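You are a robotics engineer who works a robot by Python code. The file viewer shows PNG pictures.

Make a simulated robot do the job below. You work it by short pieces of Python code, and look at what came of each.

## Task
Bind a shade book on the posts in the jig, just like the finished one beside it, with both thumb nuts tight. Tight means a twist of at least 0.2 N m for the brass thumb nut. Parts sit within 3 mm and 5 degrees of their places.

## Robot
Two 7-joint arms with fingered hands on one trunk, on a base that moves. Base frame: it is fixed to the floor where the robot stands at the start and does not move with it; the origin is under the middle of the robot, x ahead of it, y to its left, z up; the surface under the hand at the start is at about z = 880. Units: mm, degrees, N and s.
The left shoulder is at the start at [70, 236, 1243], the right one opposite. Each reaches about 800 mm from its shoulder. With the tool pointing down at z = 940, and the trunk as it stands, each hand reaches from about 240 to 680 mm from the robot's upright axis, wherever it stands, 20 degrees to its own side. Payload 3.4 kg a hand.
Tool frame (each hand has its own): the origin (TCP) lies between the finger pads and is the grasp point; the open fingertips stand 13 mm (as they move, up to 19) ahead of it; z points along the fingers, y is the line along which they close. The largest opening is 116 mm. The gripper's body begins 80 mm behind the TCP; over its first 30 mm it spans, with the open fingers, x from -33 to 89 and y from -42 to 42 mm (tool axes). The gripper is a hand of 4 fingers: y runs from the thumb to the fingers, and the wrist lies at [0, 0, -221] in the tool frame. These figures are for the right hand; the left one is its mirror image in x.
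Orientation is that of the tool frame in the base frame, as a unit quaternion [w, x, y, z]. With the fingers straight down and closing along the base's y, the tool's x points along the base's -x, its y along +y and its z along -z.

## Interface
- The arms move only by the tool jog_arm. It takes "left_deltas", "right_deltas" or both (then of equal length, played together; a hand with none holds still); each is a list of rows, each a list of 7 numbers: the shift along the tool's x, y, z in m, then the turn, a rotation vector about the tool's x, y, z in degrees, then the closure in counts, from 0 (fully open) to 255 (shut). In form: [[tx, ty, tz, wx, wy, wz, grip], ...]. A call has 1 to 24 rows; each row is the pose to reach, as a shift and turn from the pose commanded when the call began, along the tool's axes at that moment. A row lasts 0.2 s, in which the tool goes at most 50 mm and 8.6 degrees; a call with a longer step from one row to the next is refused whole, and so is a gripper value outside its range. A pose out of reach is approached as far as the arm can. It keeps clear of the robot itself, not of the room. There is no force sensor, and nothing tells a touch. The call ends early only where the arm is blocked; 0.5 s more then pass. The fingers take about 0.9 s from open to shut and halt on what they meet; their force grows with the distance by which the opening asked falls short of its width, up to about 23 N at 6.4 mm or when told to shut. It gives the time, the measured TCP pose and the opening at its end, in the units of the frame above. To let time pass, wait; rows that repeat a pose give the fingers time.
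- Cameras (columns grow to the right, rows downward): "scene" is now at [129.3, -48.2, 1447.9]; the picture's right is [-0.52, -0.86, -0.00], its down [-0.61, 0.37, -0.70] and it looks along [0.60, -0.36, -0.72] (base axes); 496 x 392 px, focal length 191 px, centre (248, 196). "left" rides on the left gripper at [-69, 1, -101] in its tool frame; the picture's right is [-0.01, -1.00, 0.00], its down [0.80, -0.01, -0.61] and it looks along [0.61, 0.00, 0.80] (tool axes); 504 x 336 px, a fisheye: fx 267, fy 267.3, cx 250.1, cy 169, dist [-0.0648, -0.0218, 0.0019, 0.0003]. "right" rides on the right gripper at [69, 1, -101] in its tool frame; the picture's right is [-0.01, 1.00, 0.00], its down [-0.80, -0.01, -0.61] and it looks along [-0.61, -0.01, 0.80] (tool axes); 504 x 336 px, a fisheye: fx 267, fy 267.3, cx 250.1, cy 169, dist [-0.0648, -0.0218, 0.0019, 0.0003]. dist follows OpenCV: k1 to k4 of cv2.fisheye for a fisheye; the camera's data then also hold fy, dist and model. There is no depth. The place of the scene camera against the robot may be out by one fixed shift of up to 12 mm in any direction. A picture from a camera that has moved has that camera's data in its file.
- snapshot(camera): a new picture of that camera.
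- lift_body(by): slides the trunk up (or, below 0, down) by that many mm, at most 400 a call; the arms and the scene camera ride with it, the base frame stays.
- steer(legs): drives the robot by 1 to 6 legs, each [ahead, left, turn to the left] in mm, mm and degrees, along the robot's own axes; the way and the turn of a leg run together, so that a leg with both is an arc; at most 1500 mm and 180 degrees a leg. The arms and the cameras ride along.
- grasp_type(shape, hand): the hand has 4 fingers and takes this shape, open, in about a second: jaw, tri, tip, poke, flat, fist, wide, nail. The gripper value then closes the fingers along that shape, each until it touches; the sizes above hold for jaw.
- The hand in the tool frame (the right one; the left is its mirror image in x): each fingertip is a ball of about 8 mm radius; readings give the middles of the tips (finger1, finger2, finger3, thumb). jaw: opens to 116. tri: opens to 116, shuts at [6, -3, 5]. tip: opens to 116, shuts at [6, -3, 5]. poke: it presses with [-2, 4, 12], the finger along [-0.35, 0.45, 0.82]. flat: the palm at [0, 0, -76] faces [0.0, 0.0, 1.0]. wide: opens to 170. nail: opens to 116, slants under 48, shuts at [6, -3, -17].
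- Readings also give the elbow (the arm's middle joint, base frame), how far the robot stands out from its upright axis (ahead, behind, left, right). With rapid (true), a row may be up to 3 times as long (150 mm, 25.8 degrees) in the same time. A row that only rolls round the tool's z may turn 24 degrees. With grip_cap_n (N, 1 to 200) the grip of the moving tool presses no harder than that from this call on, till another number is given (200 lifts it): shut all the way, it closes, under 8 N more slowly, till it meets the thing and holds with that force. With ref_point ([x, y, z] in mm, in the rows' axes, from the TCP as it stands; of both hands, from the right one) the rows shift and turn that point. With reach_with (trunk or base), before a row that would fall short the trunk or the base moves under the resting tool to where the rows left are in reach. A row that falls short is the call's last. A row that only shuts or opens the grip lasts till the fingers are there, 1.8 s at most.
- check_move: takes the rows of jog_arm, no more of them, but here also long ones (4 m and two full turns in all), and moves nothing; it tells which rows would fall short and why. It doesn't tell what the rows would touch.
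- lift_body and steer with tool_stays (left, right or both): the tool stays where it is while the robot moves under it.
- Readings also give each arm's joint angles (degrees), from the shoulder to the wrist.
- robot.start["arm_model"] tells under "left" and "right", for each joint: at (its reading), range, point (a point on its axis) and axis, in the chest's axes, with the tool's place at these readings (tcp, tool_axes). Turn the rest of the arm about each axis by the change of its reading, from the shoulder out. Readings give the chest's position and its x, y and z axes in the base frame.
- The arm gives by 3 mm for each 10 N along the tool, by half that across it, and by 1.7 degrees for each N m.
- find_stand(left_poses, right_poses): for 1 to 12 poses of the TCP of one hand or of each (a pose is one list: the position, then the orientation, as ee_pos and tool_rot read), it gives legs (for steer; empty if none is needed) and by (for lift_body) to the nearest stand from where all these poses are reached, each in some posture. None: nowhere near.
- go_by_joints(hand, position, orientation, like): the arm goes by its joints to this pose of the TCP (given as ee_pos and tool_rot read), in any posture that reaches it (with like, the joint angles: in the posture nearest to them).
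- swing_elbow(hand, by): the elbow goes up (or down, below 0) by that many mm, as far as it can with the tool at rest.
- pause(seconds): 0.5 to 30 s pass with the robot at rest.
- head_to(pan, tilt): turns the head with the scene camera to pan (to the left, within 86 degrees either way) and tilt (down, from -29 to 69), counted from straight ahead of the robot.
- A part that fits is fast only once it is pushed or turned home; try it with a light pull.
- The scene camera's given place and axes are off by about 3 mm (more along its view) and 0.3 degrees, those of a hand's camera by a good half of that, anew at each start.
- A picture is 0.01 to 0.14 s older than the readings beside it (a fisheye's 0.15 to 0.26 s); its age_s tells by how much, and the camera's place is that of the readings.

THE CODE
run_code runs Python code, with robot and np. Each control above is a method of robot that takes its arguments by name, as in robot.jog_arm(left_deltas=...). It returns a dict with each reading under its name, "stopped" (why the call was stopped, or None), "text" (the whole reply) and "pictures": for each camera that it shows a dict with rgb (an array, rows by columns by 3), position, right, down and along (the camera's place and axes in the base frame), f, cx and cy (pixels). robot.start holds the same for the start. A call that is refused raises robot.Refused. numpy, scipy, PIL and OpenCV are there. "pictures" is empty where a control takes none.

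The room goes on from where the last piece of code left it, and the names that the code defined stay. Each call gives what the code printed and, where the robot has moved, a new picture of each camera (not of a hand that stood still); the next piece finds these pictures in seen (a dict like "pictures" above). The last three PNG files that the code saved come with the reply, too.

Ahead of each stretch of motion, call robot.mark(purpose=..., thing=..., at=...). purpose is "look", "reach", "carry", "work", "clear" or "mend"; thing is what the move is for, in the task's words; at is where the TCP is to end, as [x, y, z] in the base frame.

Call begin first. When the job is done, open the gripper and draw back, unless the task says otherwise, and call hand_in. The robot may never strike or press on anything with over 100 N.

Request:
begin()

```text
The code runs in /workdir/runs/start0.
t: 0.0
left_ee_pos: [408.8, -34.3, 1211.2]
left_tool_rot: [-0.001, 0.0, 1.0, -0.001]
left_opening: 115.8
left_shape: jaw
left_fingertips: [[-19.1, 65.9, 4.9], [19.4, 66.3, 4.8], [18.6, -65.9, 4.8], [-18.7, -65.5, 5.0]]
left_joint angles: [108.3, 7.9, -76.9, 82.9, -73.2, 107.0, -10.4]
left_elbow: [331.6, 247.1, 1336.7]
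right_ee_pos: [323.8, -347.8, 1215.3]
right_tool_rot: [0.001, 0.0, 1.0, 0.001]
right_opening: 115.9
right_shape: jaw
right_fingertips: [[19.4, 66.0, 5.6], [-18.8, 66.2, 5.3], [-19.2, -65.8, 5.9], [18.8, -65.8, 5.1]]
right_joint angles: [20.4, 119.5, 5.1, 121.1, -52.0, 96.9, 119.4]
right_elbow: [49.2, -471.7, 1380.9]
trunk travel left (down, up): [-750.0, 190.0]
robot x, y, heading: [-3.9, 2.1, -0.1]
stands out: [506.0, 263.0, 309.0, 551.0]
chest position: [3.0, -0.8, 1244.1]
chest axes: [[1.0, 0.0, -0.0021], [0.0, 1.0, 0.0014], [0.0021, -0.0014, 1.0]]
head pan, tilt: [-31.2, 45.7]
at 0 s; pictures: scene, right, left
```

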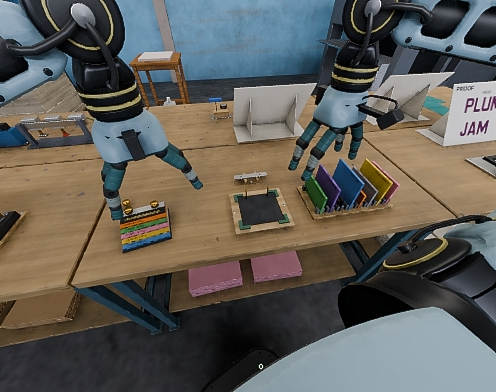

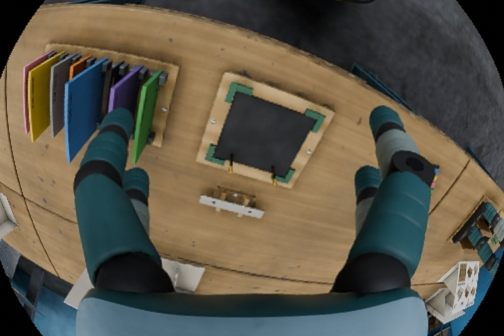

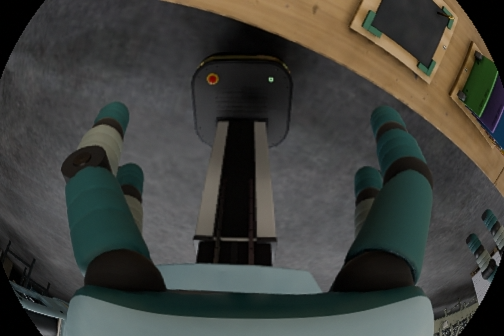

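```python
import numpy as np, cv2, os
from PIL import Image
print(robot.start.keys())
pics=robot.start['pictures']
for k,v in pics.items():
    print(k,{kk:(vv if kk!='rgb' else vv.shape) for kk,vv in v.items()})
def crop(p,box,s,name):
    im=Image.fromarray(p['rgb']).crop(box)
    im=im.resize((int(im.width*s),int(im.height*s)),Image.LANCZOS); im.save(name)
crop(pics['scene'],(90,140,420,290),4,'a.png')
crop(pics['right'],(10,30,350,240),4,'b.png')
print(robot.start['arm_model'])
print(robot.start['text'])
```

```text
dict_keys(['stopped', 'text', 't', 'left_ee_pos', 'left_tool_rot', 'left_opening', 'left_shape', 'left_fingertips', 'left_joint angles', 'left_elbow', 'right_ee_pos', 'right_tool_rot', 'right_opening', 'right_shape', 'right_fingertips', 'right_joint angles', 'right_elbow', 'trunk travel left (down, up)', 'robot x, y, heading', 'stands out', 'chest position', 'chest axes', 'head pan, tilt', 'pictures', 'arm_model'])
scene {'position': array([ 129.3,  -48.2, 1447.9]), 'right': array([-5.175e-01, -8.557e-01, -1.000e-04]), 'down': array([-0.6141,  0.3715, -0.6963]), 'along': array([ 0.5959, -0.3603, -0.7177]), 'f': 190.9, 'cx': 248.0, 'cy': 196.0, 'age_s': 0.023, 'rgb': (392, 496, 3)}
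right {'position': array([ 255.2, -347. , 1313.9]), 'right': array([ 9.8e-03,  1.0e+00, -3.0e-04]), 'down': array([ 0.7944, -0.0076,  0.6074]), 'along': array([ 0.6074, -0.0062, -0.7944]), 'f': 267.0, 'cx': 250.1, 'cy': 169.0, 'fy': 267.3, 'dist': array([-0.0648, -0.0218,  0.0019,  0.0003]), 'model': 'fisheye', 'age_s': 0.247, 'rgb': (336, 504, 3)}
left {'position': array([ 480.4,  -34.1, 1309.3]), 'right': array([ 9.8e-03, -1.0e+00, -5.0e-04]), 'down': array([-0.7942, -0.008 ,  0.6075]), 'along': array([-0.6075, -0.0056, -0.7943]), 'f': 267.0, 'cx': 250.1, 'cy': 169.0, 'fy': 267.3, 'dist': array([-0.0648, -0.0218,  0.0019,  0.0003]), 'model': 'fisheye', 'age_s': 0.164, 'rgb': (336, 504, 3)}
{'left': {'at': [108.32, 7.92, -76.9, 82.91, -73.2, 107.04, -10.37], 'range': [[-66.0, 170.0], [-23.0, 147.0], [-147.0, 147.0], [2.0, 144.0], [-164.0, 164.0], [-115.0, 115.0], [-172.0, 172.0]], 'point': [[67.4, 171.0, 0.0], [67.4, 237.9, -0.1], [144.5, 249.2, 25.6], [326.0, 248.0, 92.9], [369.1, 164.1, 129.6], [404.5, -29.9, 190.6], [404.6, -30.0, 135.6]], 'axis': [[0.0, -1.0, 0.0014], [-0.3163, 0.0014, 0.9487], [-0.9396, -0.1383, -0.3131], [0.3377, -0.2258, -0.9138], [-0.1712, 0.9399, -0.2955], [0.9837, 0.18, 0.0028], [-0.0032, 0.002, 1.0]], 'slides': [False, False, False, False, False, False, False], 'tcp': [405.2, -30.3, -30.8], 'tool_axes': [[-1.0, -0.0001, -0.0032], [0.0, 1.0, -0.002], [0.0032, -0.002, -1.0]]}, 'right': {'at': [20.38, 119.48, 5.06, 121.11, -52.04, 96.85, 119.37], 'range': [[-66.0, 170.0], [-23.0, 147.0], [-147.0, 147.0], [2.0, 144.0], [-164.0, 164.0], [-115.0, 115.0], [-172.0, 172.0]], 'point': [[67.4, -167.4, 0.5], [67.4, -234.3, 0.6], [53.3, -305.7, 38.5], [46.2, -471.0, 139.0], [139.4, -444.4, 168.4], [317.9, -343.8, 193.5], [318.1, -343.9, 138.5]], 'axis': [[0.0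, -1.0, 0.0014], [-0.9367, -0.0005, -0.3502], [-0.1723, -0.8699, 0.4622], [-0.3864, 0.4913, 0.7806], [0.8648, 0.4871, 0.1215], [-0.4904, 0.8715, -0.0032], [0.0035, -0.0017, -1.0]], 'slides': [False, False, False, False, False, False, False], 'tcp': [318.7, -344.2, -27.9], 'tool_axes': [[-1.0, 0.0, -0.0035], [0.0, 1.0, -0.0017], [0.0035, -0.0017, -1.0]]}}
t: 0.0
left_ee_pos: [408.8, -34.3, 1211.2]
left_tool_rot: [-0.001, 0.0, 1.0, -0.001]
left_opening: 115.8
left_shape: jaw
left_fingertips: [[-19.1, 65.9, 4.9], [19.4, 66.3, 4.8], [18.6, -65.9, 4.8], [-18.7, -65.5, 5.0]]
left_joint angles: [108.3, 7.9, -76.9, 82.9, -73.2, 107.0, -10.4]
left_elbow: [331.6, 247.1, 1336.7]
right_ee_pos: [323.8, -347.8, 1215.3]
right_tool_rot: [0.001, 0.0, 1.0, 0.001]
right_opening: 115.9
right_shape: jaw
right_fingertips: [[19.4, 66.0, 5.6], [-18.8, 66.2, 5.3], [-19.2, -65.8, 5.9], [18.8, -65.8, 5.1]]
right_joint angles: [20.4, 119.5, 5.1, 121.1, -52.0, 96.9, 119.4]
right_elbow: [49.2, -471.7, 1380.9]
trunk travel left (down, up): [-750.0, 190.0]
robot x, y, heading: [-3.9, 2.1, -0.1]
stands out: [506.0, 263.0, 309.0, 551.0]
chest position: [3.0, -0.8, 1244.1]
chest axes: [[1.0, 0.0, -0.0021], [0.0, 1.0, 0.0014], [0.0021, -0.0014, 1.0]]
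head pan, tilt: [-31.2, 45.7]
at 0 s; pictures: a.png, b.png
```

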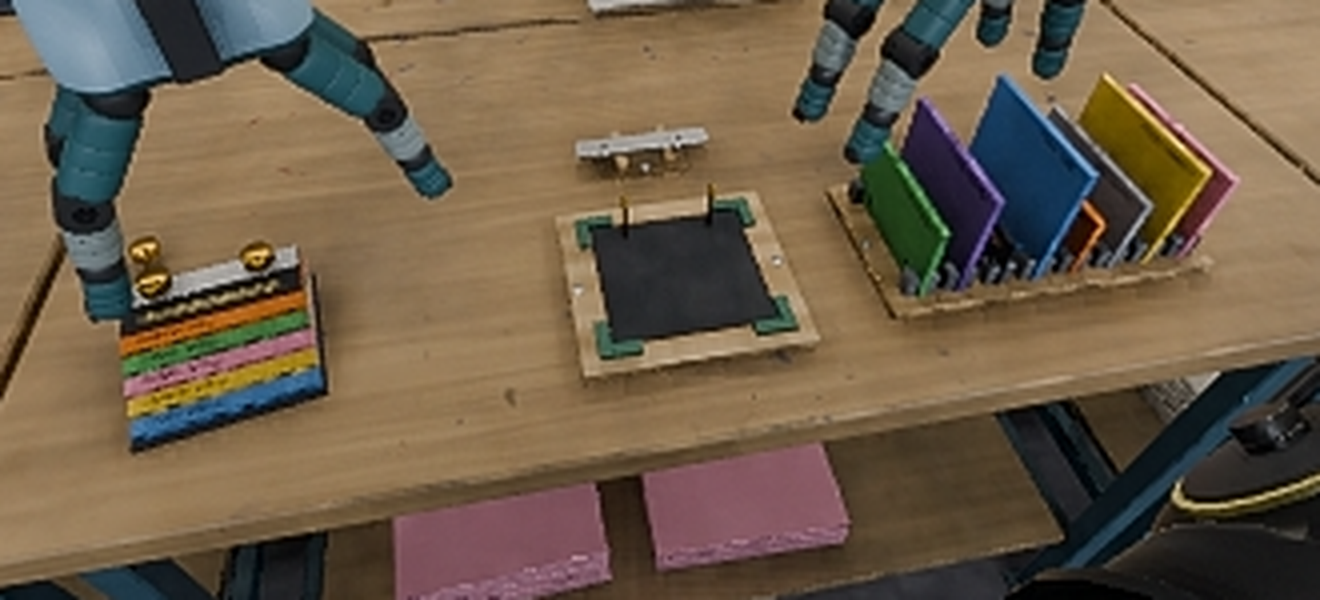

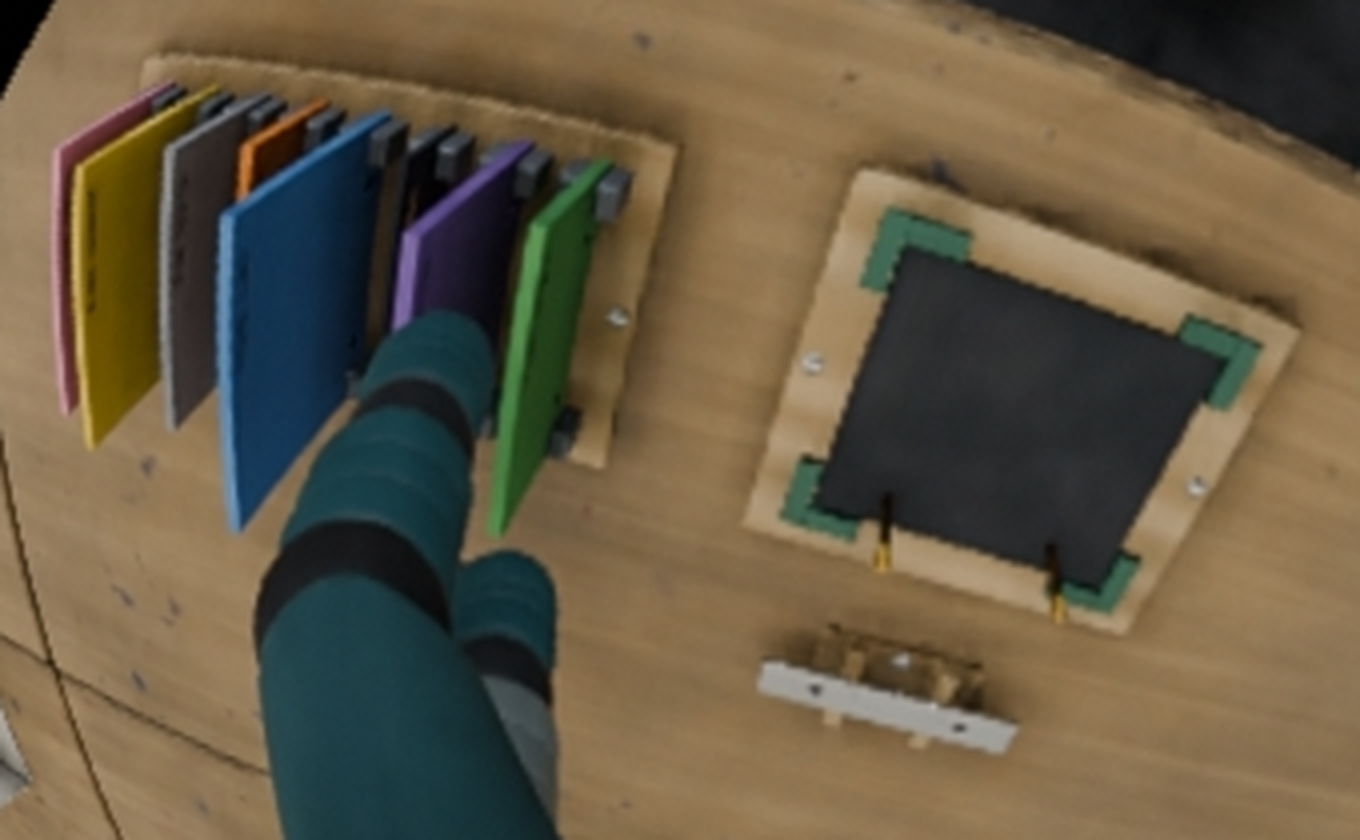

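```python
from scipy.spatial.transform import Rotation as Rot
from scipy.optimize import least_squares
np.set_printoptions(precision=2,suppress=True,linewidth=160)
def camR(p):
    M=np.array([p['right'],p['down'],p['along']],float)
    u,s,vt=np.linalg.svd(M); return u@vt
def proj(p,X):
    X=np.atleast_2d(np.array(X,float)); c=(X-p['position'])@camR(p).T
    if p.get('model')=='fisheye':
        r=np.hypot(c[:,0],c[:,1]); th=np.arctan2(r,c[:,2]); k=p['dist']
        td=th*(1+k[0]*th**2+k[1]*th**4+k[2]*th**6+k[3]*th**8)
        s=td/np.maximum(r,1e-9)
        return np.c_[p['cx']+p['f']*c[:,0]*s,p['cy']+p['fy']*c[:,1]*s]
    return np.c_[p['cx']+p['f']*c[:,0]/c[:,2],p['cy']+p['f']*c[:,1]/c[:,2]]
def ray(p,u,v):
    if p.get('model')=='fisheye':
        x=(u-p['cx'])/p['f']; y=(v-p['cy'])/p['fy']; td=np.hypot(x,y); k=p['dist']; th=td
        for _ in range(30):
            f=th*(1+k[0]*th**2+k[1]*th**4+k[2]*th**6+k[3]*th**8)-td
            d=1+3*k[0]*th**2+5*k[1]*th**4+7*k[2]*th**6+9*k[3]*th**8
            th-=f/d
        s=np.sin(th)/max(td,1e-9); c=np.array([x*s,y*s,np.cos(th)])
    else:
        c=np.array([(u-p['cx'])/p['f'],(v-p['cy'])/p['f'],1]); c/=np.linalg.norm(c)
    return c@camR(p)
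def onz(p,u,v,z):
    d=ray(p,u,v); return p['position']+d*(z-p['position'][2])/d[2]
def tri(obs):
    A=np.zeros((3,3));b=np.zeros(3)
    for p,u,v in obs:
        d=ray(p,u,v);M=np.eye(3)-np.outer(d,d);A+=M;b+=M@p['position']
    X=np.linalg.solve(A,b)
    return X,[ (proj(p,X)[0]-[u,v]).round(1) for p,u,v in obs]
def snap(cam,n=6):
    ps=[robot.snapshot(camera=cam)['pictures'][cam] for _ in range(n)]
    p=dict(ps[-1]); p['rgb']=np.mean([q['rgb'].astype(float) for q in ps],0).round().astype(np.uint8); return p
def unc(box,s,x,y): return (box[0]+(x+.5)/s-.5, box[1]+(y+.5)/s-.5)
S0=snap('scene',10);R0=snap('right',10);L0=snap('left',10)
bs=(90,140);br=(10,30)
pairs={'jig NL':((585,378),(1299,330)),'jig NR':((819,340),(862,170)),'jig FR':((754,191),(745,524)),'jig FL':((556,217),(1125,632)),
'postL top':((624,198),(1059,620)),'postR top':((711,186),(882,569)),'postL bot':((626,237),(1051,546)),'postR bot':((711,224),(886,495)),
'screwL':((578,290),(1197,487)),'screwR':((776,261),(812,363)),'green near top':((950,236),(536,224)),'green far top':((888,141),(496,535)),
'blue near top':((1098,176),(228,214)),'blue far top':((1002,76),(236,531)),'yellow near':((1213,172),(78,168)),'yellow far':((1104,75),(92,447)),'pink near':((1239,180),(58,150)),'pink far':((1134,86),(66,413)),
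'barL':((577,150),(1010,740)),'barR':((707,134),(760,676))}
for k,(a,b) in pairs.items():
    print(k,*tri([(S0,*unc(bs,4,*a)),(R0,*unc(br,4,*b))]))
crop(S0,(100,180,190,260),12,'a.png')
crop(S0,(290,145,410,230),10,'b.png')
crop(L0,(340,0,504,160),6,'c.png')
```

```text
jig NL [ 451.67 -197.58  896.24] [array([0.5, 0.7]), array([0.3, 1.7])]
jig NR [ 377.15 -387.29  904.36] [array([0.5, 0.4]), array([0.4, 1.2])]
jig FR [ 555.17 -454.88  901.12] [array([0.6, 1. ]), array([0.3, 2.4])]
jig FL [ 633.32 -263.59  894.2 ] [array([0.5, 1.1]), array([0.1, 2.4])]
postL top [ 570.66 -306.37  953.44] [array([0.4, 0.8]), array([0.1, 1.8])]
postR top [ 539.93 -383.89  955.36] [array([0.5, 0.9]), array([0.2, 2.2])]
postL bot [ 567.48 -306.67  902.85] [array([0.5, 0.8]), array([0.2, 1.9])]
postR bot [ 533.62 -384.24  908.96] [array([0.6, 0.9]), array([0.3, 2.3])]
screwL [ 536.66 -236.83  897.8 ] [array([0.5, 0.9]), array([0.2, 2. ])]
screwR [ 467.39 -413.68  902.18] [array([0.7, 0.8]), array([0.5, 2.1])]
green near top [ 358.96 -488.3   997.23] [array([0.4, 0.2]), array([0.4, 0.9])]
green far top [ 481.03 -535.08  995.36] [array([-0.5, -0.9]), array([-0.2, -2.3])]
blue near top [ 316.21 -573.65 1057.02] [array([-0.2, -0. ]), array([-0.2, -0.3])]
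blue far top [ 445.79 -627.61 1048.92] [array([0.6, 0.6]), array([0.5, 1.8])]
yellow near [ 279.72 -671.86 1042.68] [array([-1.1,  0.2]), array([-1.2, -0.5])]
yellow far [ 387.91 -675.82 1069.12] [array([0.4, 0.1]), array([0.5, 0.6])]
pink near [ 268.98 -705.49 1026.28] [array([-1.1,  0.2]), array([-1.1, -0.3])]
pink far [ 380.07 -718.58 1047.22] [array([-0.2, -0. ]), array([-0.2, -0.2])]
barL [ 701.42 -324.4   907.34] [array([0.4, 1. ]), array([-0.,  2.])]
barR [ 648.21 -458.87  910.25] [array([0.4, 0.9]), array([0.1, 2.1])]
at 0 s; pictures: a.png, b.png, c.png
```

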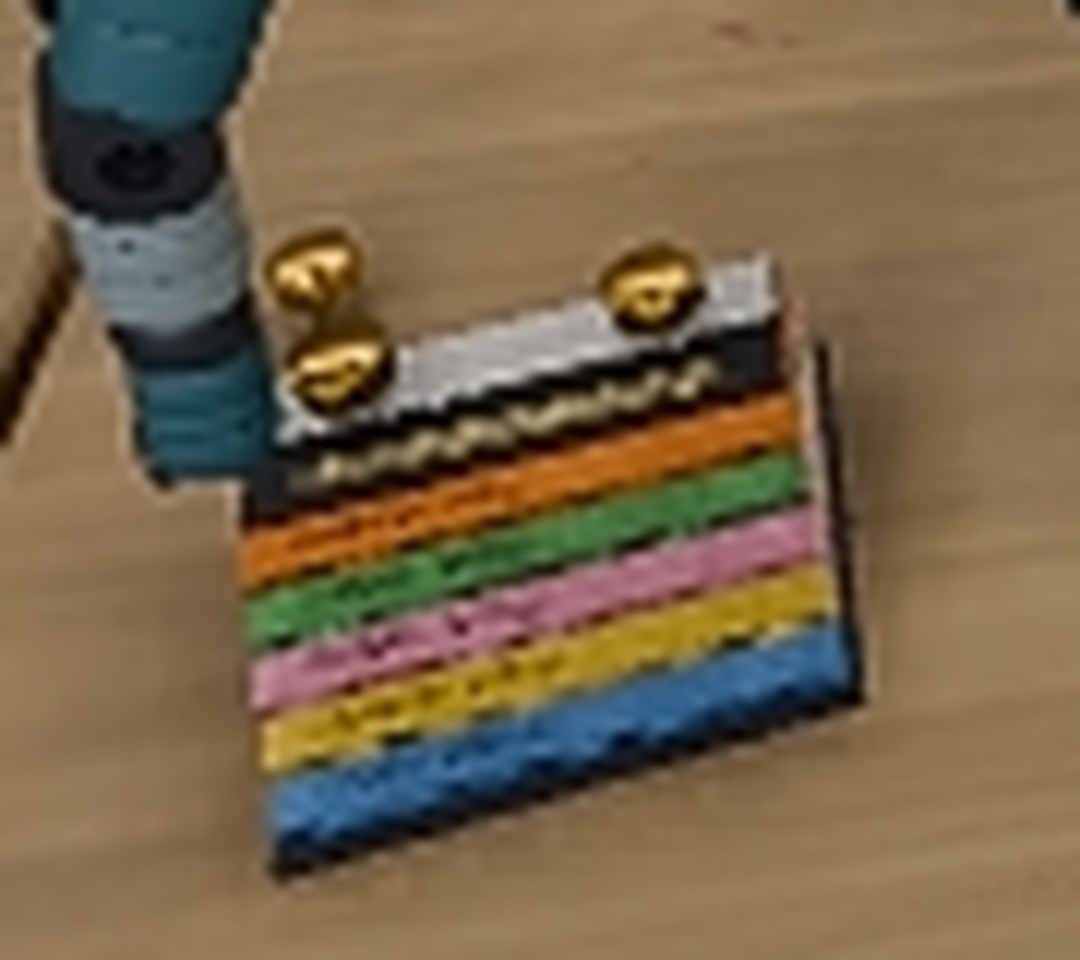

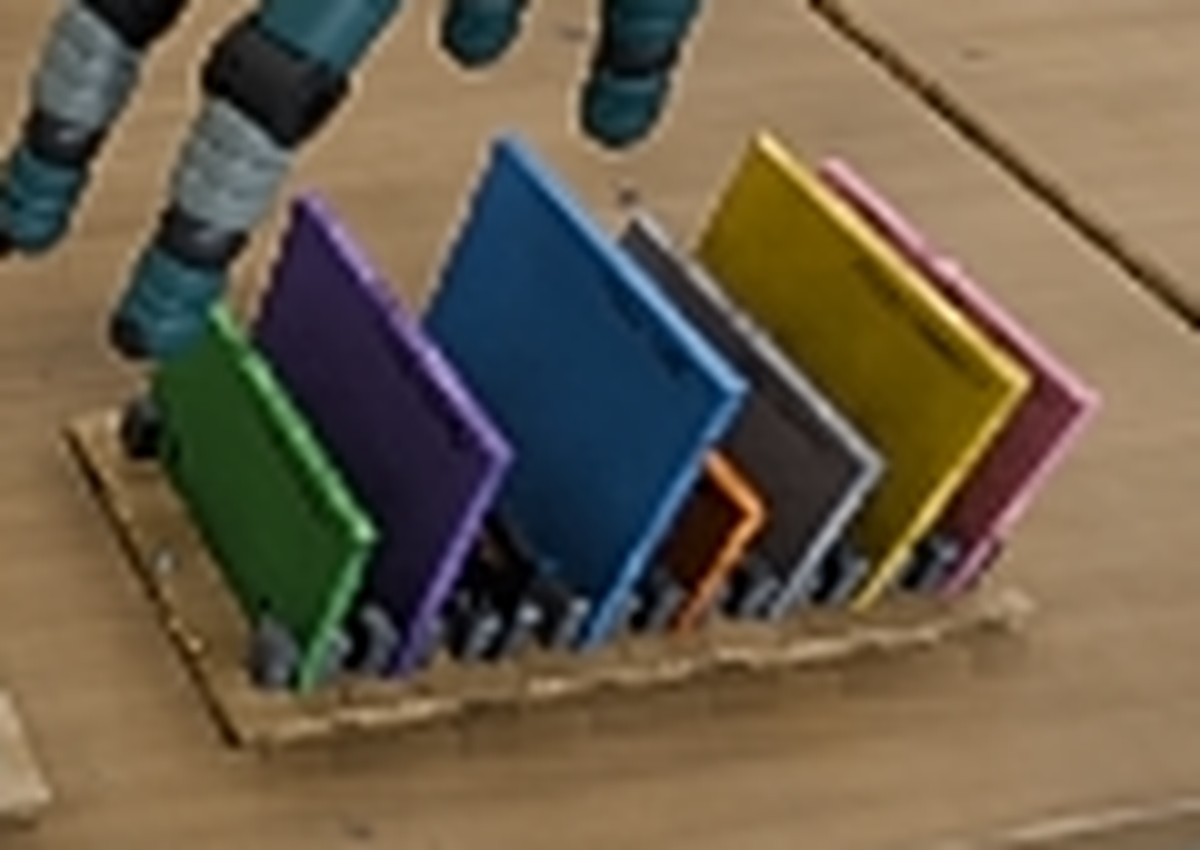

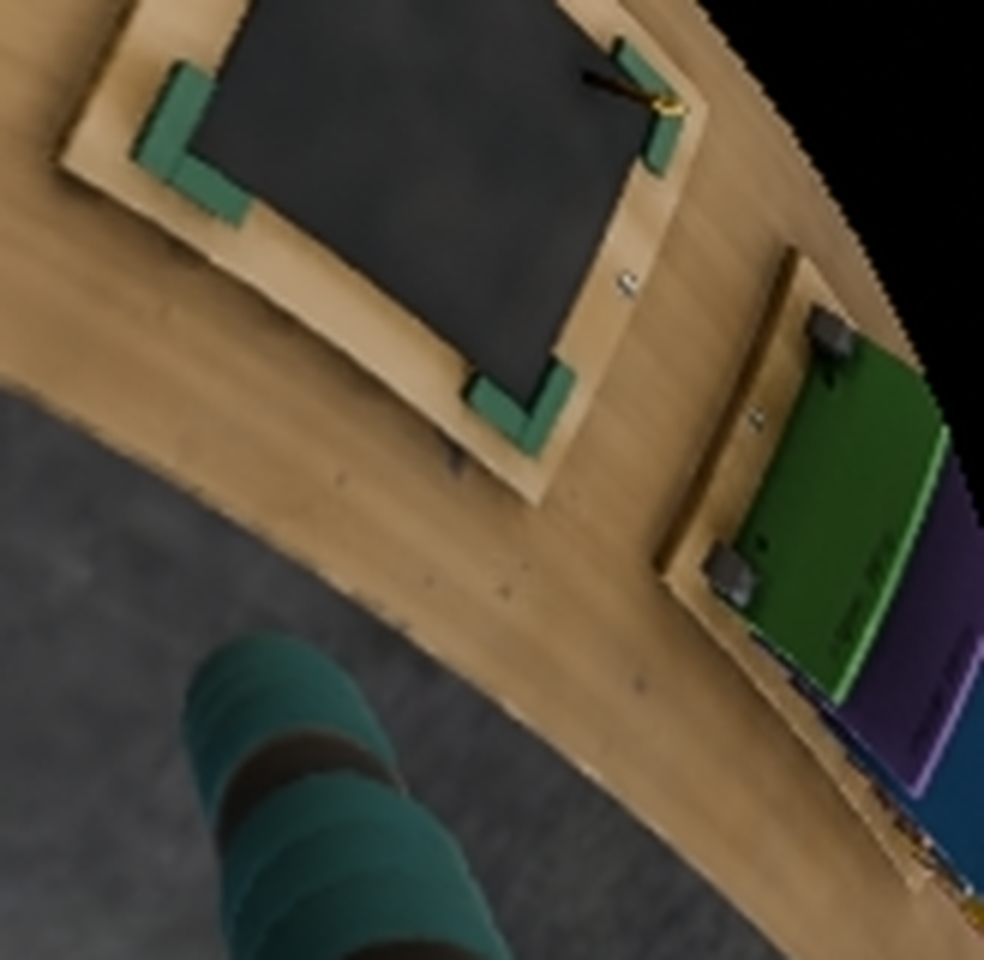

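```python
HD=np.radians(-21.4)
U=np.array([np.cos(HD),np.sin(HD),0]);V=np.array([-np.sin(HD),np.cos(HD),0]);Z=np.array([0,0,1.])
TB=np.c_[U,V,Z]
def T(p): return np.array(p,float)@TB
def B(t): return TB@np.array(t,float)
for k,(a,b) in pairs.items():
    print(k,T(tri([(S0,*unc(bs,4,*a)),(R0,*unc(br,4,*b))])[0]))
bb=(100,180)
for k,uv,z in [('nut loose',(314,268),897),('book nutL',(342,365),945),('book nutR',(652,287),945),('book NL',(275,882),882),('book NR',(865,700),882),('bar FR',(770,255),925)]:
    print(k,T(onz(S0,*unc(bb,12,*uv),z)))
for uv in [(80,283),(200,263),(380,232)]: print('edge',T(onz(S0,*uv,880)))
AM=robot.start['arm_model']
def fk(side,q):
    m=AM[side]; R=np.eye(3); t=np.zeros(3); pts=[];axs=[]
    for i in range(7):
        a=np.array(m['axis'][i]);a=a/np.linalg.norm(a);p=np.array(m['point'][i])
        pts.append(R@p+t);axs.append(R@a)
        Ri=Rot.from_rotvec(a*np.radians(q[i]-m['at'][i])).as_matrix()
        t=t+R@(p-Ri@p); R=R@Ri
    return R@np.array(m['tcp'])+t, R@np.array(m['tool_axes']).T, np.array(pts),np.array(axs)
def ik(side,p,Rm,q0,w=0.02):
    rg=np.array(AM[side]['range'],float)
    def f(q):
        P,Rr,_,_=fk(side,q)
        return np.r_[P-p,Rot.from_matrix(Rm@Rr.T).as_rotvec()*300,w*(q-q0)]
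    r=least_squares(f,np.clip(q0,rg[:,0]+3.1,rg[:,1]-3.1),bounds=(rg[:,0]+3,rg[:,1]-3))
    return r.x,np.linalg.norm(r.fun[:6])
for s in ['left','right']:
    print(s,fk(s,[0,0,0,0,0,0,0])[2], fk(s,[0]*7)[0], fk(s,[0]*7)[1])
crop(S0,(0,0,496,392),2.6,'a.png')
crop(R0,(330,100,504,336),5,'b.png')
```

```text
jig NL [492.62 -19.15 896.24]
jig NR [ 492.46 -222.97  904.36]
jig FR [ 682.87 -220.95  901.12]
jig FL [685.84 -14.33 894.2 ]
postL top [643.1  -77.03 953.44]
postR top [ 642.78 -160.42  955.36]
postL bot [640.25 -78.46 902.85]
postR bot [ 637.03 -163.04  908.96]
screwL [586.07 -24.69 897.8 ]
screwR [ 586.11 -214.62  902.18]
green near top [ 512.38 -323.66  997.23]
green far top [ 643.11 -322.67  995.36]
blue near top [ 503.72 -418.73 1057.02]
blue far top [ 644.06 -421.68 1048.92]
yellow near [ 505.58 -523.48 1042.68]
yellow far [ 607.76 -487.69 1069.12]
pink near [ 507.85 -558.7  1026.28]
pink far [ 616.06 -530.36 1047.22]
barL [771.42 -46.11 907.34]
barR [ 770.95 -190.72  910.25]
nut loose [714.26 387.7  897.  ]
book nutL [622.91 336.12 945.  ]
book nutR [639.1 253.9 945. ]
book NL [496.48 348.59 882.  ]
book NR [527.38 199.28 882.  ]
bar FR [666.74 230.04 925.  ]
edge [419.56 443.89 880.  ]
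edge [421.7  104.14 880.  ]
edge [ 429.31 -517.04  880.  ]
left [[  67.4   171.      0.  ]
 [  67.39  237.9    -0.09]
 [  67.57  237.74  -82.14]
 [  96.66  237.42 -273.53]
 [  68.25  237.32 -370.67]
 [  68.68  236.97 -577.09]
 [  68.83  236.97 -632.09]] [  69.22  236.69 -798.49] [[-0.  1.  0.]
 [ 1. -0. -0.]
 [-0.  0. -1.]]
right [[  67.4  -167.4     0.5 ]
 [  67.4  -234.3     0.6 ]
 [  67.6  -234.37  -81.46]
 [  96.57 -234.63 -272.86]
 [  68.07 -234.77 -370.05]
 [  68.47 -235.11 -576.48]
 [  68.58 -235.18 -631.48]] [  68.9  -235.43 -797.88] [[ 0.  1.  0.]
 [ 1. -0. -0.]
 [-0.  0. -1.]]
at 0 s; pictures: a.png, b.png
```

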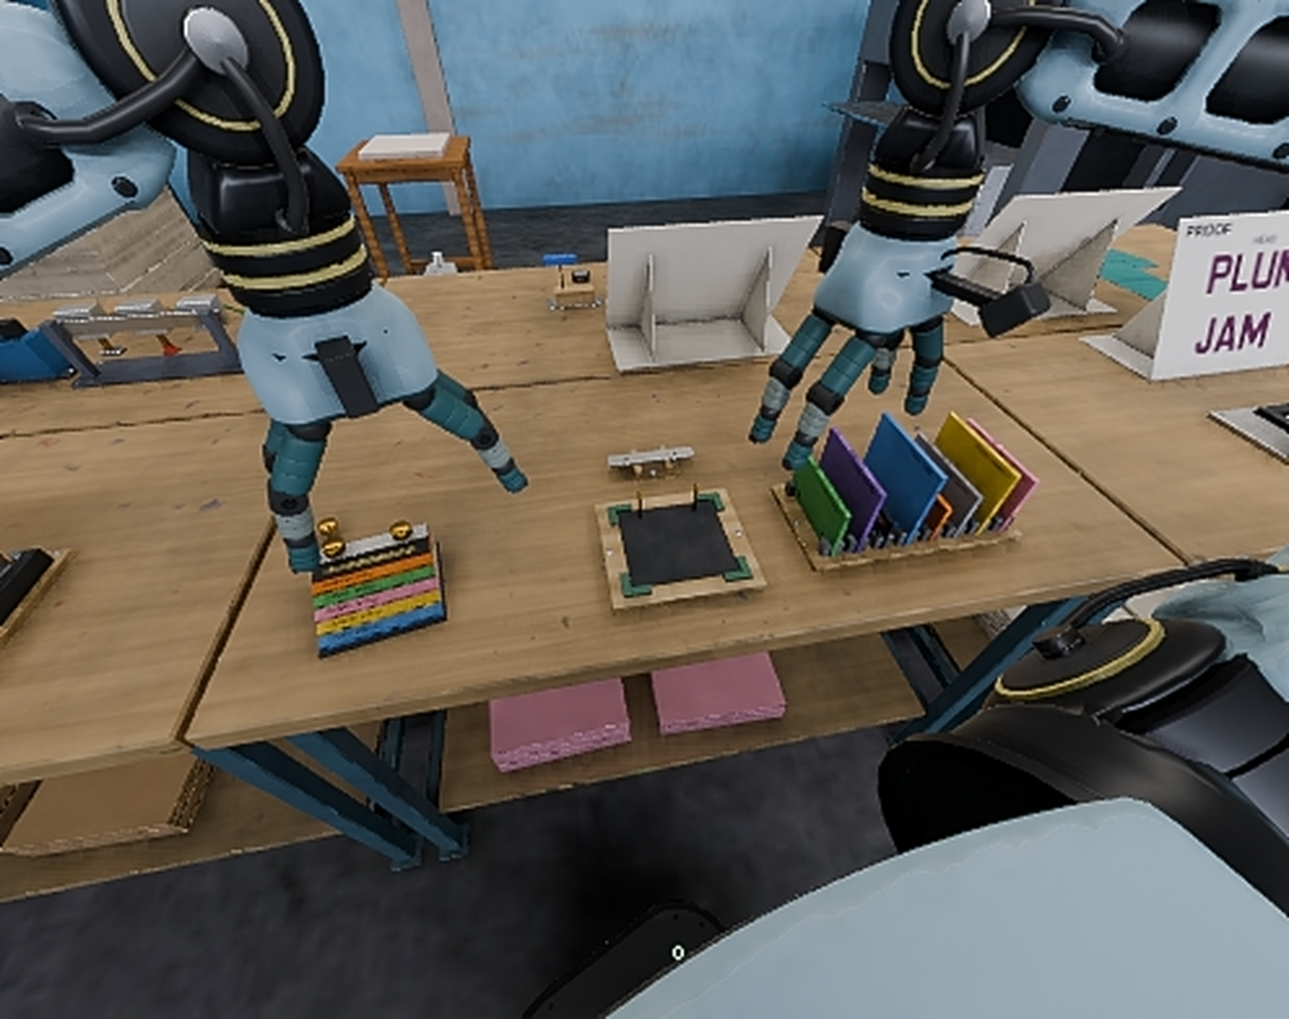

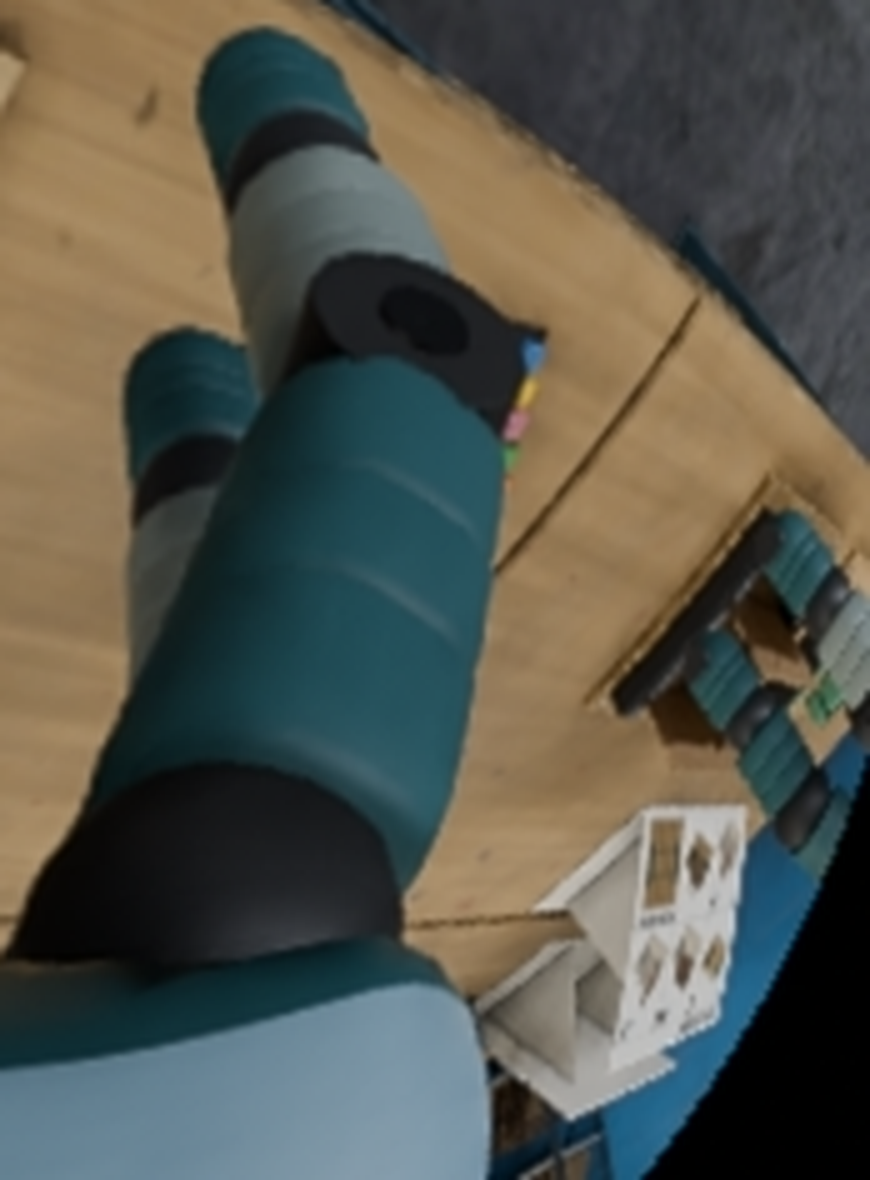

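```python
def Rz(a): return Rot.from_euler('z',a,degrees=True).as_matrix()
def Ry(a): return Rot.from_euler('y',a,degrees=True).as_matrix()
def Rx(a): return Rot.from_euler('x',a,degrees=True).as_matrix()
def frame(y,z):
    y=np.array(y,float);z=np.array(z,float);z/=np.linalg.norm(z);y=y-z*(y@z);y/=np.linalg.norm(y);return np.c_[np.cross(y,z),y,z]
def ikT(side,stand,p,Rm,q0,w=0.02):
    u0,v0,h,zc=stand; Rc=Rz(h)
    return ik(side,Rc.T@(np.array(p,float)-[u0,v0,zc]),Rc.T@Rm,np.array(q0,float),w)
def interp(p0,R0_,p1,R1,n):
    rv=Rot.from_matrix(R1@R0_.T).as_rotvec()
    return [(np.array(p0)+(np.array(p1)-np.array(p0))*s,Rot.from_rotvec(rv*s).as_matrix()@R0_) for s in np.linspace(0,1,n+1)[1:]]
def follow(side,stand,q,way,n=5,show=True):
    P,Rm,_,_=fk(side,q);Rc=Rz(stand[2]);P=Rc@P+[stand[0],stand[1],stand[3]];Rm=Rc@Rm
    for nm,p,R1 in way:
        em=0
        for pp,rr in interp(P,Rm,p,R1,n):
            q,e=ikT(side,stand,pp,rr,q,0.1);em=max(em,e)
        P,Rm=np.array(p,float),R1
        if show: print('  ',nm,q.round(0),'err',round(em,1),'elbow',(Rc@fk(side,q)[2][3]+[stand[0],stand[1],stand[3]]).round(0))
    return q
PA=frame([0,1,0],[0,0,-1]);QA=frame([0,0,1],[1,0,0])
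PB=frame([0,-1,0],[0,0,-1]);QB=frame([0,0,-1],[1,0,0])
for stand in [(40,-120,0,1244),(40,-60,0,1244),(60,-60,-10,1244),(40,-120,0,1330)]:
    print(stand)
    for P_,Q_ in [(PA,QA),(PB,QB)]:
        print(' opt')
        follow('right',stand,AM['right']['at'],[('pre',(577,-420,1120),P_@Rz(0.01)),('blue',(577,-420,1030),P_),('up',(577,-420,1150),P_),('place',(530,-119,990),Q_),('low',(530,-119,930),Q_),('pinkup',(577,-556,1130),P_),('pink',(577,-556,1000),P_),('up',(577,-500,1130),P_),('place2',(610,-119,950),Q_)])
```

```text
(40, -120, 0, 1244)
 opt
   pre [-45. 144.  35.  78. -50.  77. 110.] err 0.2 elbow [ 287. -502. 1391.]
   blue [-53. 144.  32.  82. -53.  65. 112.] err 0.0 elbow [ 306. -504. 1362.]
   up [-44. 144.  37.  76. -50.  82. 110.] err 0.0 elbow [ 284. -501. 1396.]
   place [-63. 144.  36. 139.  -9. -77. 131.] err 167.2 elbow [ 324. -501. 1329.]
   low [-63. 144.  30. 138. -12. -73. 135.] err 201.3 elbow [ 323. -503. 1327.]
   pinkup [-42. 144.  14.  63. -37.  77.  84.] err 71.4 elbow [ 278. -509. 1394.]
   pink [-55. 142.  14.  68. -38.  61.  86.] err 0.0 elbow [ 303. -518. 1349.]
   up [-41. 144.  21.  71. -42.  77.  95.] err 0.0 elbow [ 276. -507. 1400.]
   place2 [-63. 144.  34. 129. -10. -66. 134.] err 195.2 elbow [ 324. -502. 1329.]
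 opt
   pre [-51. 139.  46.  78. -59.  82. -66.] err 0.2 elbow [ 290. -519. 1368.]
   blue [-59. 138.  43.  82. -63.  71. -64.] err 0.0 elbow [ 303. -523. 1338.]
   up [-49. 140.  47.  76. -57.  86. -67.] err 0.0 elbow [ 287. -515. 1377.]
   place [ -63.  144.   53.  139. -161.   78.  119.] err 187.6 elbow [ 324. -497. 1336.]
   low [ -63.  144.   48.  137. -161.   73.  120.] err 223.9 elbow [ 324. -498. 1334.]
   pinkup [-58. 127.  56.  63. -70.  92. -85.] err 111.4 elbow [ 272. -557. 1330.]
   pink [-63. 130.  38.  68. -61.  70. -86.] err 0.1 elbow [ 285. -553. 1311.]
   up [-49. 134.  41.  71. -59.  85. -78.] err 0.0 elbow [ 275. -537. 1364.]
   place2 [ -63.  144.   49.  127. -161.   64.  117.] err 215.8 elbow [ 324. -498. 1335.]
(40, -60, 0, 1244)
 opt
   pre [-43. 142.  27.  74. -47.  77. 100.] err 0.1 elbow [ 278. -452. 1392.]
   blue [-51. 141.  25.  78. -49.  65. 102.] err 0.0 elbow [ 295. -457. 1362.]
   up [-41. 143.  28.  71. -46.  81.  99.] err 0.0 elbow [ 275. -448. 1399.]
   place [-63. 144.  30. 139. -13. -82. 135.] err 131.9 elbow [ 323. -444. 1327.]
   low [-63. 144.  24. 137. -16. -77. 139.] err 168.4 elbow [ 322. -446. 1326.]
   pinkup [-48. 143.  10.  50. -32.  81.  73.] err 41.2 elbow [ 290. -454. 1374.]
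   pink [-60. 140.  11.  55. -32.  65.  74.] err 0.0 elbow [ 307. -464. 1328.]
   up [-42. 144.  13.  62. -36.  78.  84.] err 0.0 elbow [ 279. -450. 1393.]
   place2 [-63. 144.  29. 127. -13. -68. 138.] err 161.3 elbow [ 323. -444. 1327.]
 opt
   pre [-50. 135.  43.  74. -59.  83. -75.] err 0.2 elbow [ 278. -476. 1362.]
   blue [-58. 133.  40.  78. -62.  72. -73.] err 0.0 elbow [ 289. -481. 1333.]
   up [-48. 136.  44.  71. -58.  87. -76.] err 0.0 elbow [ 276. -471. 1371.]
   place [ -63.  144.   50.  139. -161.   82.  121.] err 164.0 elbow [ 324. -437. 1335.]
   low [ -63.  144.   45.  137. -161.   76.  123.] err 201.4 elbow [ 324. -439. 1333.]
   pinkup [-60. 128.  54.  50. -69.  93. -97.] err 112.4 elbow [ 279. -494. 1324.]
   pink [ -63.  133.   26.   55.  -48.   69. -100.] err 0.3 elbow [ 294. -485. 1312.]
   up [-45. 137.  26.  62. -48.  82. -92.] err 0.0 elbow [ 274. -470. 1374.]
   place2 [-63. 144.  29. 127. -13. -68. -42.] err 161.3 elbow [ 323. -444. 1327.]
(60, -60, -10, 1244)
 opt
   pre [-63. 144.  62.  68. -66.  88. 106.] err 2.7 elbow [ 274. -478. 1340.]
   blue [-63. 144.  47.  75. -61.  71. 106.] err 12.2 elbow [ 274. -482. 1334.]
   up [-63. 144.  67.  66. -68.  93. 106.] err 7.7 elbow [ 274. -477. 1343.]
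   place [-63. 144.  34. 140. -16. -72. 131.] err 159.1 elbow [ 273. -485. 1329.]
   low [-63. 144.  29. 138. -20. -68. 135.] err 194.1 elbow [ 272. -487. 1327.]
   pinkup [-63. 144.  50.  44. -58.  89.  81.] err 67.7 elbow [ 274. -481. 1335.]
   pink [-63. 144.  27.  60. -45.  65.  81.] err 20.6 elbow [ 272. -488. 1327.]
   up [-62. 144.  54.  54. -61.  89.  91.] err 12.6 elbow [ 273. -480. 1341.]
   place2 [-63. 144.  34. 130. -16. -60. 134.] err 195.0 elbow [ 273. -485. 1329.]
 opt
   pre [-63. 144.  62.  68. 114. -88. 106.] err 217.8 elbow [ 274. -478. 1340.]
   blue [-63. 144.  47.  75. 119. -71. 106.] err 12.2 elbow [ 274. -482. 1334.]
   up [-63. 144.  67.  66. 112. -93. 106.] err 7.7 elbow [ 274. -477. 1343.]
   place [-63. 144.  33. 140. 161.  72. 132.] err 159.3 elbow [ 273. -486. 1328.]
   low [-63. 144.  29. 138. 160.  68. 135.] err 194.1 elbow [ 272. -487. 1327.]
   pinkup [-63. 144.  50.  44. 122. -89.  81.] err 67.7 elbow [ 274. -481. 1335.]
   pink [-63. 144.  27.  60. 135. -65.  81.] err 20.6 elbow [ 272. -488. 1327.]
   up [-62. 144.  54.  54. 119. -89.  91.] err 12.6 elbow [ 273. -480. 1341.]
   place2 [-63. 144.  33. 129. 161.  60. 136.] err 195.1 elbow [ 273. -486. 1328.]
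(40, -120, 0, 1330)
 opt
   pre [-53. 144.  31.  82. -52.  65. 112.] err 0.1 elbow [ 305. -503. 1451.]
   blue [-63. 144.  31.  82. -57.  55. 113.] err 6.4 elbow [ 323. -503. 1414.]
   up [-51. 143.  34.  81. -53.  70. 112.] err 0.0 elbow [ 298. -507. 1457.]
   place [-63. 144.  28. 137. -14. -72. 136.] err 217.0 elbow [ 323. -504. 1413.]
   low [-63. 144.  24. 135. -16. -67. 140.] err 255.0 elbow [ 322. -506. 1411.]
   pinkup [-49. 144.  10.  68. -34.  65.  84.] err 129.8 elbow [ 294. -511. 1458.]
   pink [-63. 144.   9.  69. -33.  48.  84.] err 13.7 elbow [ 320. -511. 1408.]
   up [-48. 144.  17.  75. -42.  64.  95.] err 0.1 elbow [ 293. -508. 1463.]
   place2 [-63. 144.  28. 127. -14. -61. 139.] err 248.2 elbow [ 323. -504. 1413.]
 opt
   pre [-59. 138.  43.  82. -62.  71. -64.] err 0.2 elbow [ 303. -523. 1426.]
   blue [-63. 144.  31.  82. -57.  55. -67.] err 6.5 elbow [ 323. -503. 1414.]
   up [-51. 143.  34.  81. -53.  70. -68.] err 0.0 elbow [ 298. -507. 1457.]
   place [ -63.  144.   46.  137. -161.   71.  121.] err 240.1 elbow [ 324. -498. 1420.]
   low [ -63.  144.   42.  135. -161.   66.  122.] err 278.7 elbow [ 324. -499. 1418.]
   pinkup [ -63.  144.  -16.   44. -161.  -74.   45.] err 166.6 elbow [ 313. -521. 1405.]
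   pink [ -63.  144.  -11.   72. -161.  -38.   38.] err 127.6 elbow [ 314. -519. 1405.]
   up [ -43.  144.  -15.   85. -161.  -42.   39.] err 156.9 elbow [ 274. -521. 1472.]
   place2 [ -63.  144.   43.  126. -161.   58.  119.] err 269.7 elbow [ 324. -499. 1418.]
at 0 s; pictures: none, as the robot has not moved
```

```python
for stand in [(40,-120,0,1244),(20,-60,0,1244),(20,-60,-10,1244),(20,-100,0,1200)]:
    print(stand)
    for P_,Q_,q7 in [(PA,QA,90),(PB,QB,-90)]:
        print(' opt')
        q,e=ikT('right',stand,(577,-420,1120),P_,[60,45,40,80,90,90,q7],0.05);print(q.round(0),e)
        follow('right',stand,q,[('blue',(577,-420,1030),P_),('up',(577,-420,1150),P_),('place',(530,-119,990),Q_),('low',(530,-119,930),Q_),('pinkup',(577,-556,1130),P_),('pink',(577,-556,1000),P_),('up',(577,-500,1130),P_),('place2',(610,-119,950),Q_)],n=8)
```

```text
(40, -120, 0, 1244)
 opt
[ 88. -20.  67.  61. 102. 112.  51.] 38.27486329967745
   blue [ 64. -20.  47.  73. 125. 112.  53.] err 25.8 elbow [ 354. -280. 1147.]
   up [ 96. -20.  73.  59.  95. 112.  51.] err 38.3 elbow [ 372. -286. 1279.]
   place [-30. -20. -21. 114. 161.  -1. 169.] err 85.2 elbow [   6. -251. 1011.]
   low [-28. -20. -17. 103. 161. -10. 169.] err 64.7 elbow [  14. -253. 1007.]
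   pinkup [ 87.  -7.  63.  63. 105. 112.  37.] err 109.6 elbow [ 382. -347. 1245.]
   pink [ 74. -10.  70.  68. 111. 100.  37.] err 0.0 elbow [ 374. -332. 1180.]
   up [ 87. -17.  65.  71. 101. 112.  39.] err 0.0 elbow [ 376. -298. 1243.]
   place2 [-11. -20. -13.  95. 161.  -3. 169.] err 102.9 elbow [  85. -255.  989.]
 opt
[  88.  -20.   67.   61.  102.  112. -129.] 38.23056385856451
   blue [  64.  -20.   47.   73.  125.  112. -127.] err 25.7 elbow [ 354. -280. 1147.]
   up [  96.  -20.   73.   59.   95.  112. -129.] err 38.2 elbow [ 372. -286. 1279.]
   place [  0.   6. -53. 104. 101.  54.  79.] err 85.2 elbow [ 126. -362.  970.]
   low [  2.   7. -55.  92.  94.  55.  93.] err 0.0 elbow [ 132. -364.  971.]
   pinkup [ 128.   49. -136.   63.  118.  -88.   93.] err 82.6 elbow [ 272. -549. 1348.]
   pink [ 115.   52. -138.   68.  116.  -72.   95.] err 0.0 elbow [ 284. -556. 1305.]
   up [ 129.   47. -135.   71.  119.  -86.  103.] err 0.0 elbow [ 275. -541. 1357.]
   place2 [ 47.  14. -94.  83. 135.  78. 107.] err 45.2 elbow [ 305. -392. 1057.]
(20, -60, 0, 1244)
 opt
[ 85. -17.  62.  66. 106. 112.  45.] 0.05545562694705192
   blue [ 76. -20.  66.  70. 110. 103.  45.] err 0.0 elbow [ 349. -227. 1191.]
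   up [ 91. -17.  66.  64. 100. 112.  45.] err 0.0 elbow [ 356. -240. 1262.]
   place [-27. -20. -16. 115. 161.   3. 169.] err 103.8 elbow [  -1. -193. 1005.]
   low [-25. -20. -12. 104. 161.  -8. 169.] err 49.2 elbow [   7. -195. 1001.]
   pinkup [ 90.  11.  58.  38. 116. 109.  46.] err 121.2 elbow [ 351. -371. 1263.]
   pink [ 76.   7.  64.  45. 120.  99.  44.] err 0.0 elbow [ 350. -354. 1191.]
   up [ 87.  -2.  60.  53. 111. 112.  43.] err 0.0 elbow [ 362. -311. 1247.]
   place2 [ 91. -20. 144.  77. 161.  73.  44.] err 225.0 elbow [ 351. -217. 1227.]
 opt
[  85.  -17.   62.   66.  106.  112. -135.] 0.05543603040472506
   blue [  76.  -20.   66.   70.  110.  103. -135.] err 0.0 elbow [ 349. -227. 1191.]
   up [  91.  -17.   66.   63.  100.  112. -135.] err 0.0 elbow [ 356. -240. 1262.]
   place [ 36.  31. -85. 110. 128.  80.  96.] err 103.9 elbow [ 238. -410. 1046.]
   low [ 34.  27. -88.  98. 123.  78. 106.] err 0.0 elbow [ 230. -395. 1032.]
   pinkup [ 112.   46. -115.   38.  106.  -96.   79.] err 25.0 elbow [ 286. -473. 1310.]
   pink [  99.   50. -116.   45.  108.  -81.   82.] err 0.0 elbow [ 283. -487. 1262.]
   up [ 114.   49. -115.   53.  106.  -95.   92.] err 0.0 elbow [ 275. -482. 1317.]
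   place2 [ -4. -20. -12.  87.  57.  13. 103.] err 3.5 elbow [  96. -195.  988.]
(20, -60, -10, 1244)
 opt
[ 85. -17.  53.  47. 120. 112.  58.] 0.02774114901764484
   blue [ 75. -20.  54.  52. 121. 104.  57.] err 0.0 elbow [ 314. -277. 1192.]
   up [ 92. -17.  59.  43. 113. 112.  59.] err 0.0 elbow [ 320. -293. 1268.]
   place [ 82. -20. 144.  71. 161.  91.  35.] err 264.7 elbow [ 312. -271. 1186.]
   low [ 72. -20. 144.  56. 161.  80.  34.] err 263.1 elbow [ 299. -268. 1144.]
   pinkup [104.  10. 119.  12.  57.  95.  60.] err 192.4 elbow [ 291. -417. 1296.]
   pink [ 91.  10. 121.  11.  59.  84.  60.] err 12.7 elbow [ 294. -421. 1234.]
   up [102.   8. 120.   5.  57. 100.  68.] err 4.7 elbow [ 295. -410. 1287.]
   place2 [ 62. -17. 144.   5. 161.  25.  43.] err 202.5 elbow [ 277. -276. 1099.]
 opt
[  85.  -17.   53.   47.  120.  112. -122.] 0.027701856028723847
   blue [  75.  -20.   54.   52.  121.  104. -123.] err 0.0 elbow [ 314. -277. 1192.]
   up [  92.  -17.   59.   42.  113.  112. -121.] err 0.0 elbow [ 320. -293. 1268.]
   place [  82.  -20.  144.   71.  161.   91. -145.] err 264.7 elbow [ 312. -271. 1186.]
   low [  72.  -20.  144.   56.  161.   80. -146.] err 263.1 elbow [ 299. -268. 1144.]
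   pinkup [ 104.   10.  119.   12.   57.   95. -120.] err 192.3 elbow [ 290. -417. 1296.]
   pink [  91.   10.  121.   11.   59.   84. -120.] err 12.7 elbow [ 294. -421. 1234.]
   up [ 102.    8.  120.    5.   58.  100. -112.] err 4.7 elbow [ 295. -410. 1287.]
   place2 [  62.  -17.  144.    5.  161.   25. -137.] err 202.5 elbow [ 277. -276. 1099.]
(20, -100, 0, 1200)
 opt
[ 95. -20.  71.  60.  96. 112.  50.] 10.32802530831058
   blue [ 75. -20.  55.  69. 115. 112.  50.] err 9.1 elbow [ 348. -263. 1150.]
   up [102. -20.  76.  58.  90. 112.  50.] err 12.4 elbow [ 347. -267. 1262.]
   place [-25. -20. -21. 119. 161.   9. 169.] err 89.2 elbow [   3. -231.  960.]
   low [-26. -20. -18. 110. 161.  -1. 169.] err 57.7 elbow [   3. -233.  959.]
   pinkup [ 96.   3.  64.  43. 104. 112.  45.] err 107.6 elbow [ 356. -375. 1244.]
   pink [ 81.  -3.  69.  55. 109. 101.  41.] err 0.0 elbow [ 360. -348. 1170.]
   up [ 96.  -9.  69.  55.  98. 112.  44.] err 0.0 elbow [ 359. -318. 1241.]
   place2 [ 90. -20. 144.  66. 161.  67.  46.] err 246.4 elbow [ 350. -257. 1178.]
 opt
[  95.  -20.   71.   60.   96.  112. -130.] 10.284666961712047
   blue [  75.  -20.   55.   69.  115.  112. -130.] err 9.1 elbow [ 348. -263. 1150.]
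   up [ 102.  -20.   76.   58.   90.  112. -130.] err 12.4 elbow [ 347. -267. 1261.]
   place [-13. -10. -35. 111. 100.  32.  60.] err 89.2 elbow [  49. -270.  936.]
   low [-11.  -5. -36. 101.  87.  34.  81.] err 0.0 elbow [  58. -293.  930.]
   pinkup [  99.   45.  -71.   43.   75. -112.   86.] err 49.1 elbow [ 295. -509. 1244.]
   pink [ 82.  53. -71.  55.  79. -98.  91.] err 0.0 elbow [ 275. -535. 1185.]
   up [  99.   46.  -74.   55.   82. -112.   98.] err 0.1 elbow [ 293. -512. 1241.]
   place2 [ -6. -20. -12.  96. -10.  -3. 169.] err 55.2 elbow [  90. -236.  944.]
at 0 s; pictures: none, as the robot has not moved
```

```python
G={}
for s in ['left','right']:
    tcp,R0z,pts,axs=fk(s,[0]*7); print(s,axs.round(2))
    G[s]=dict(S=pts[1],W=pts[5],E=pts[3],ax=axs.round(0),tcp=tcp,R=R0z,rg=np.array(AM[s]['range'],float))
```

```text
left [[ 0. -1.  0.]
 [ 1.  0.  0.]
 [-0.  0.  1.]
 [ 0. -1.  0.]
 [-0.  0.  1.]
 [-0. -1.  0.]
 [-0.  0.  1.]]
right [[ 0. -1.  0.]
 [-1. -0. -0.]
 [ 0. -0. -1.]
 [-0. -1.  0.]
 [ 0. -0. -1.]
 [-0. -1.  0.]
 [ 0. -0. -1.]]
at 0 s; pictures: none, as the robot has not moved
```

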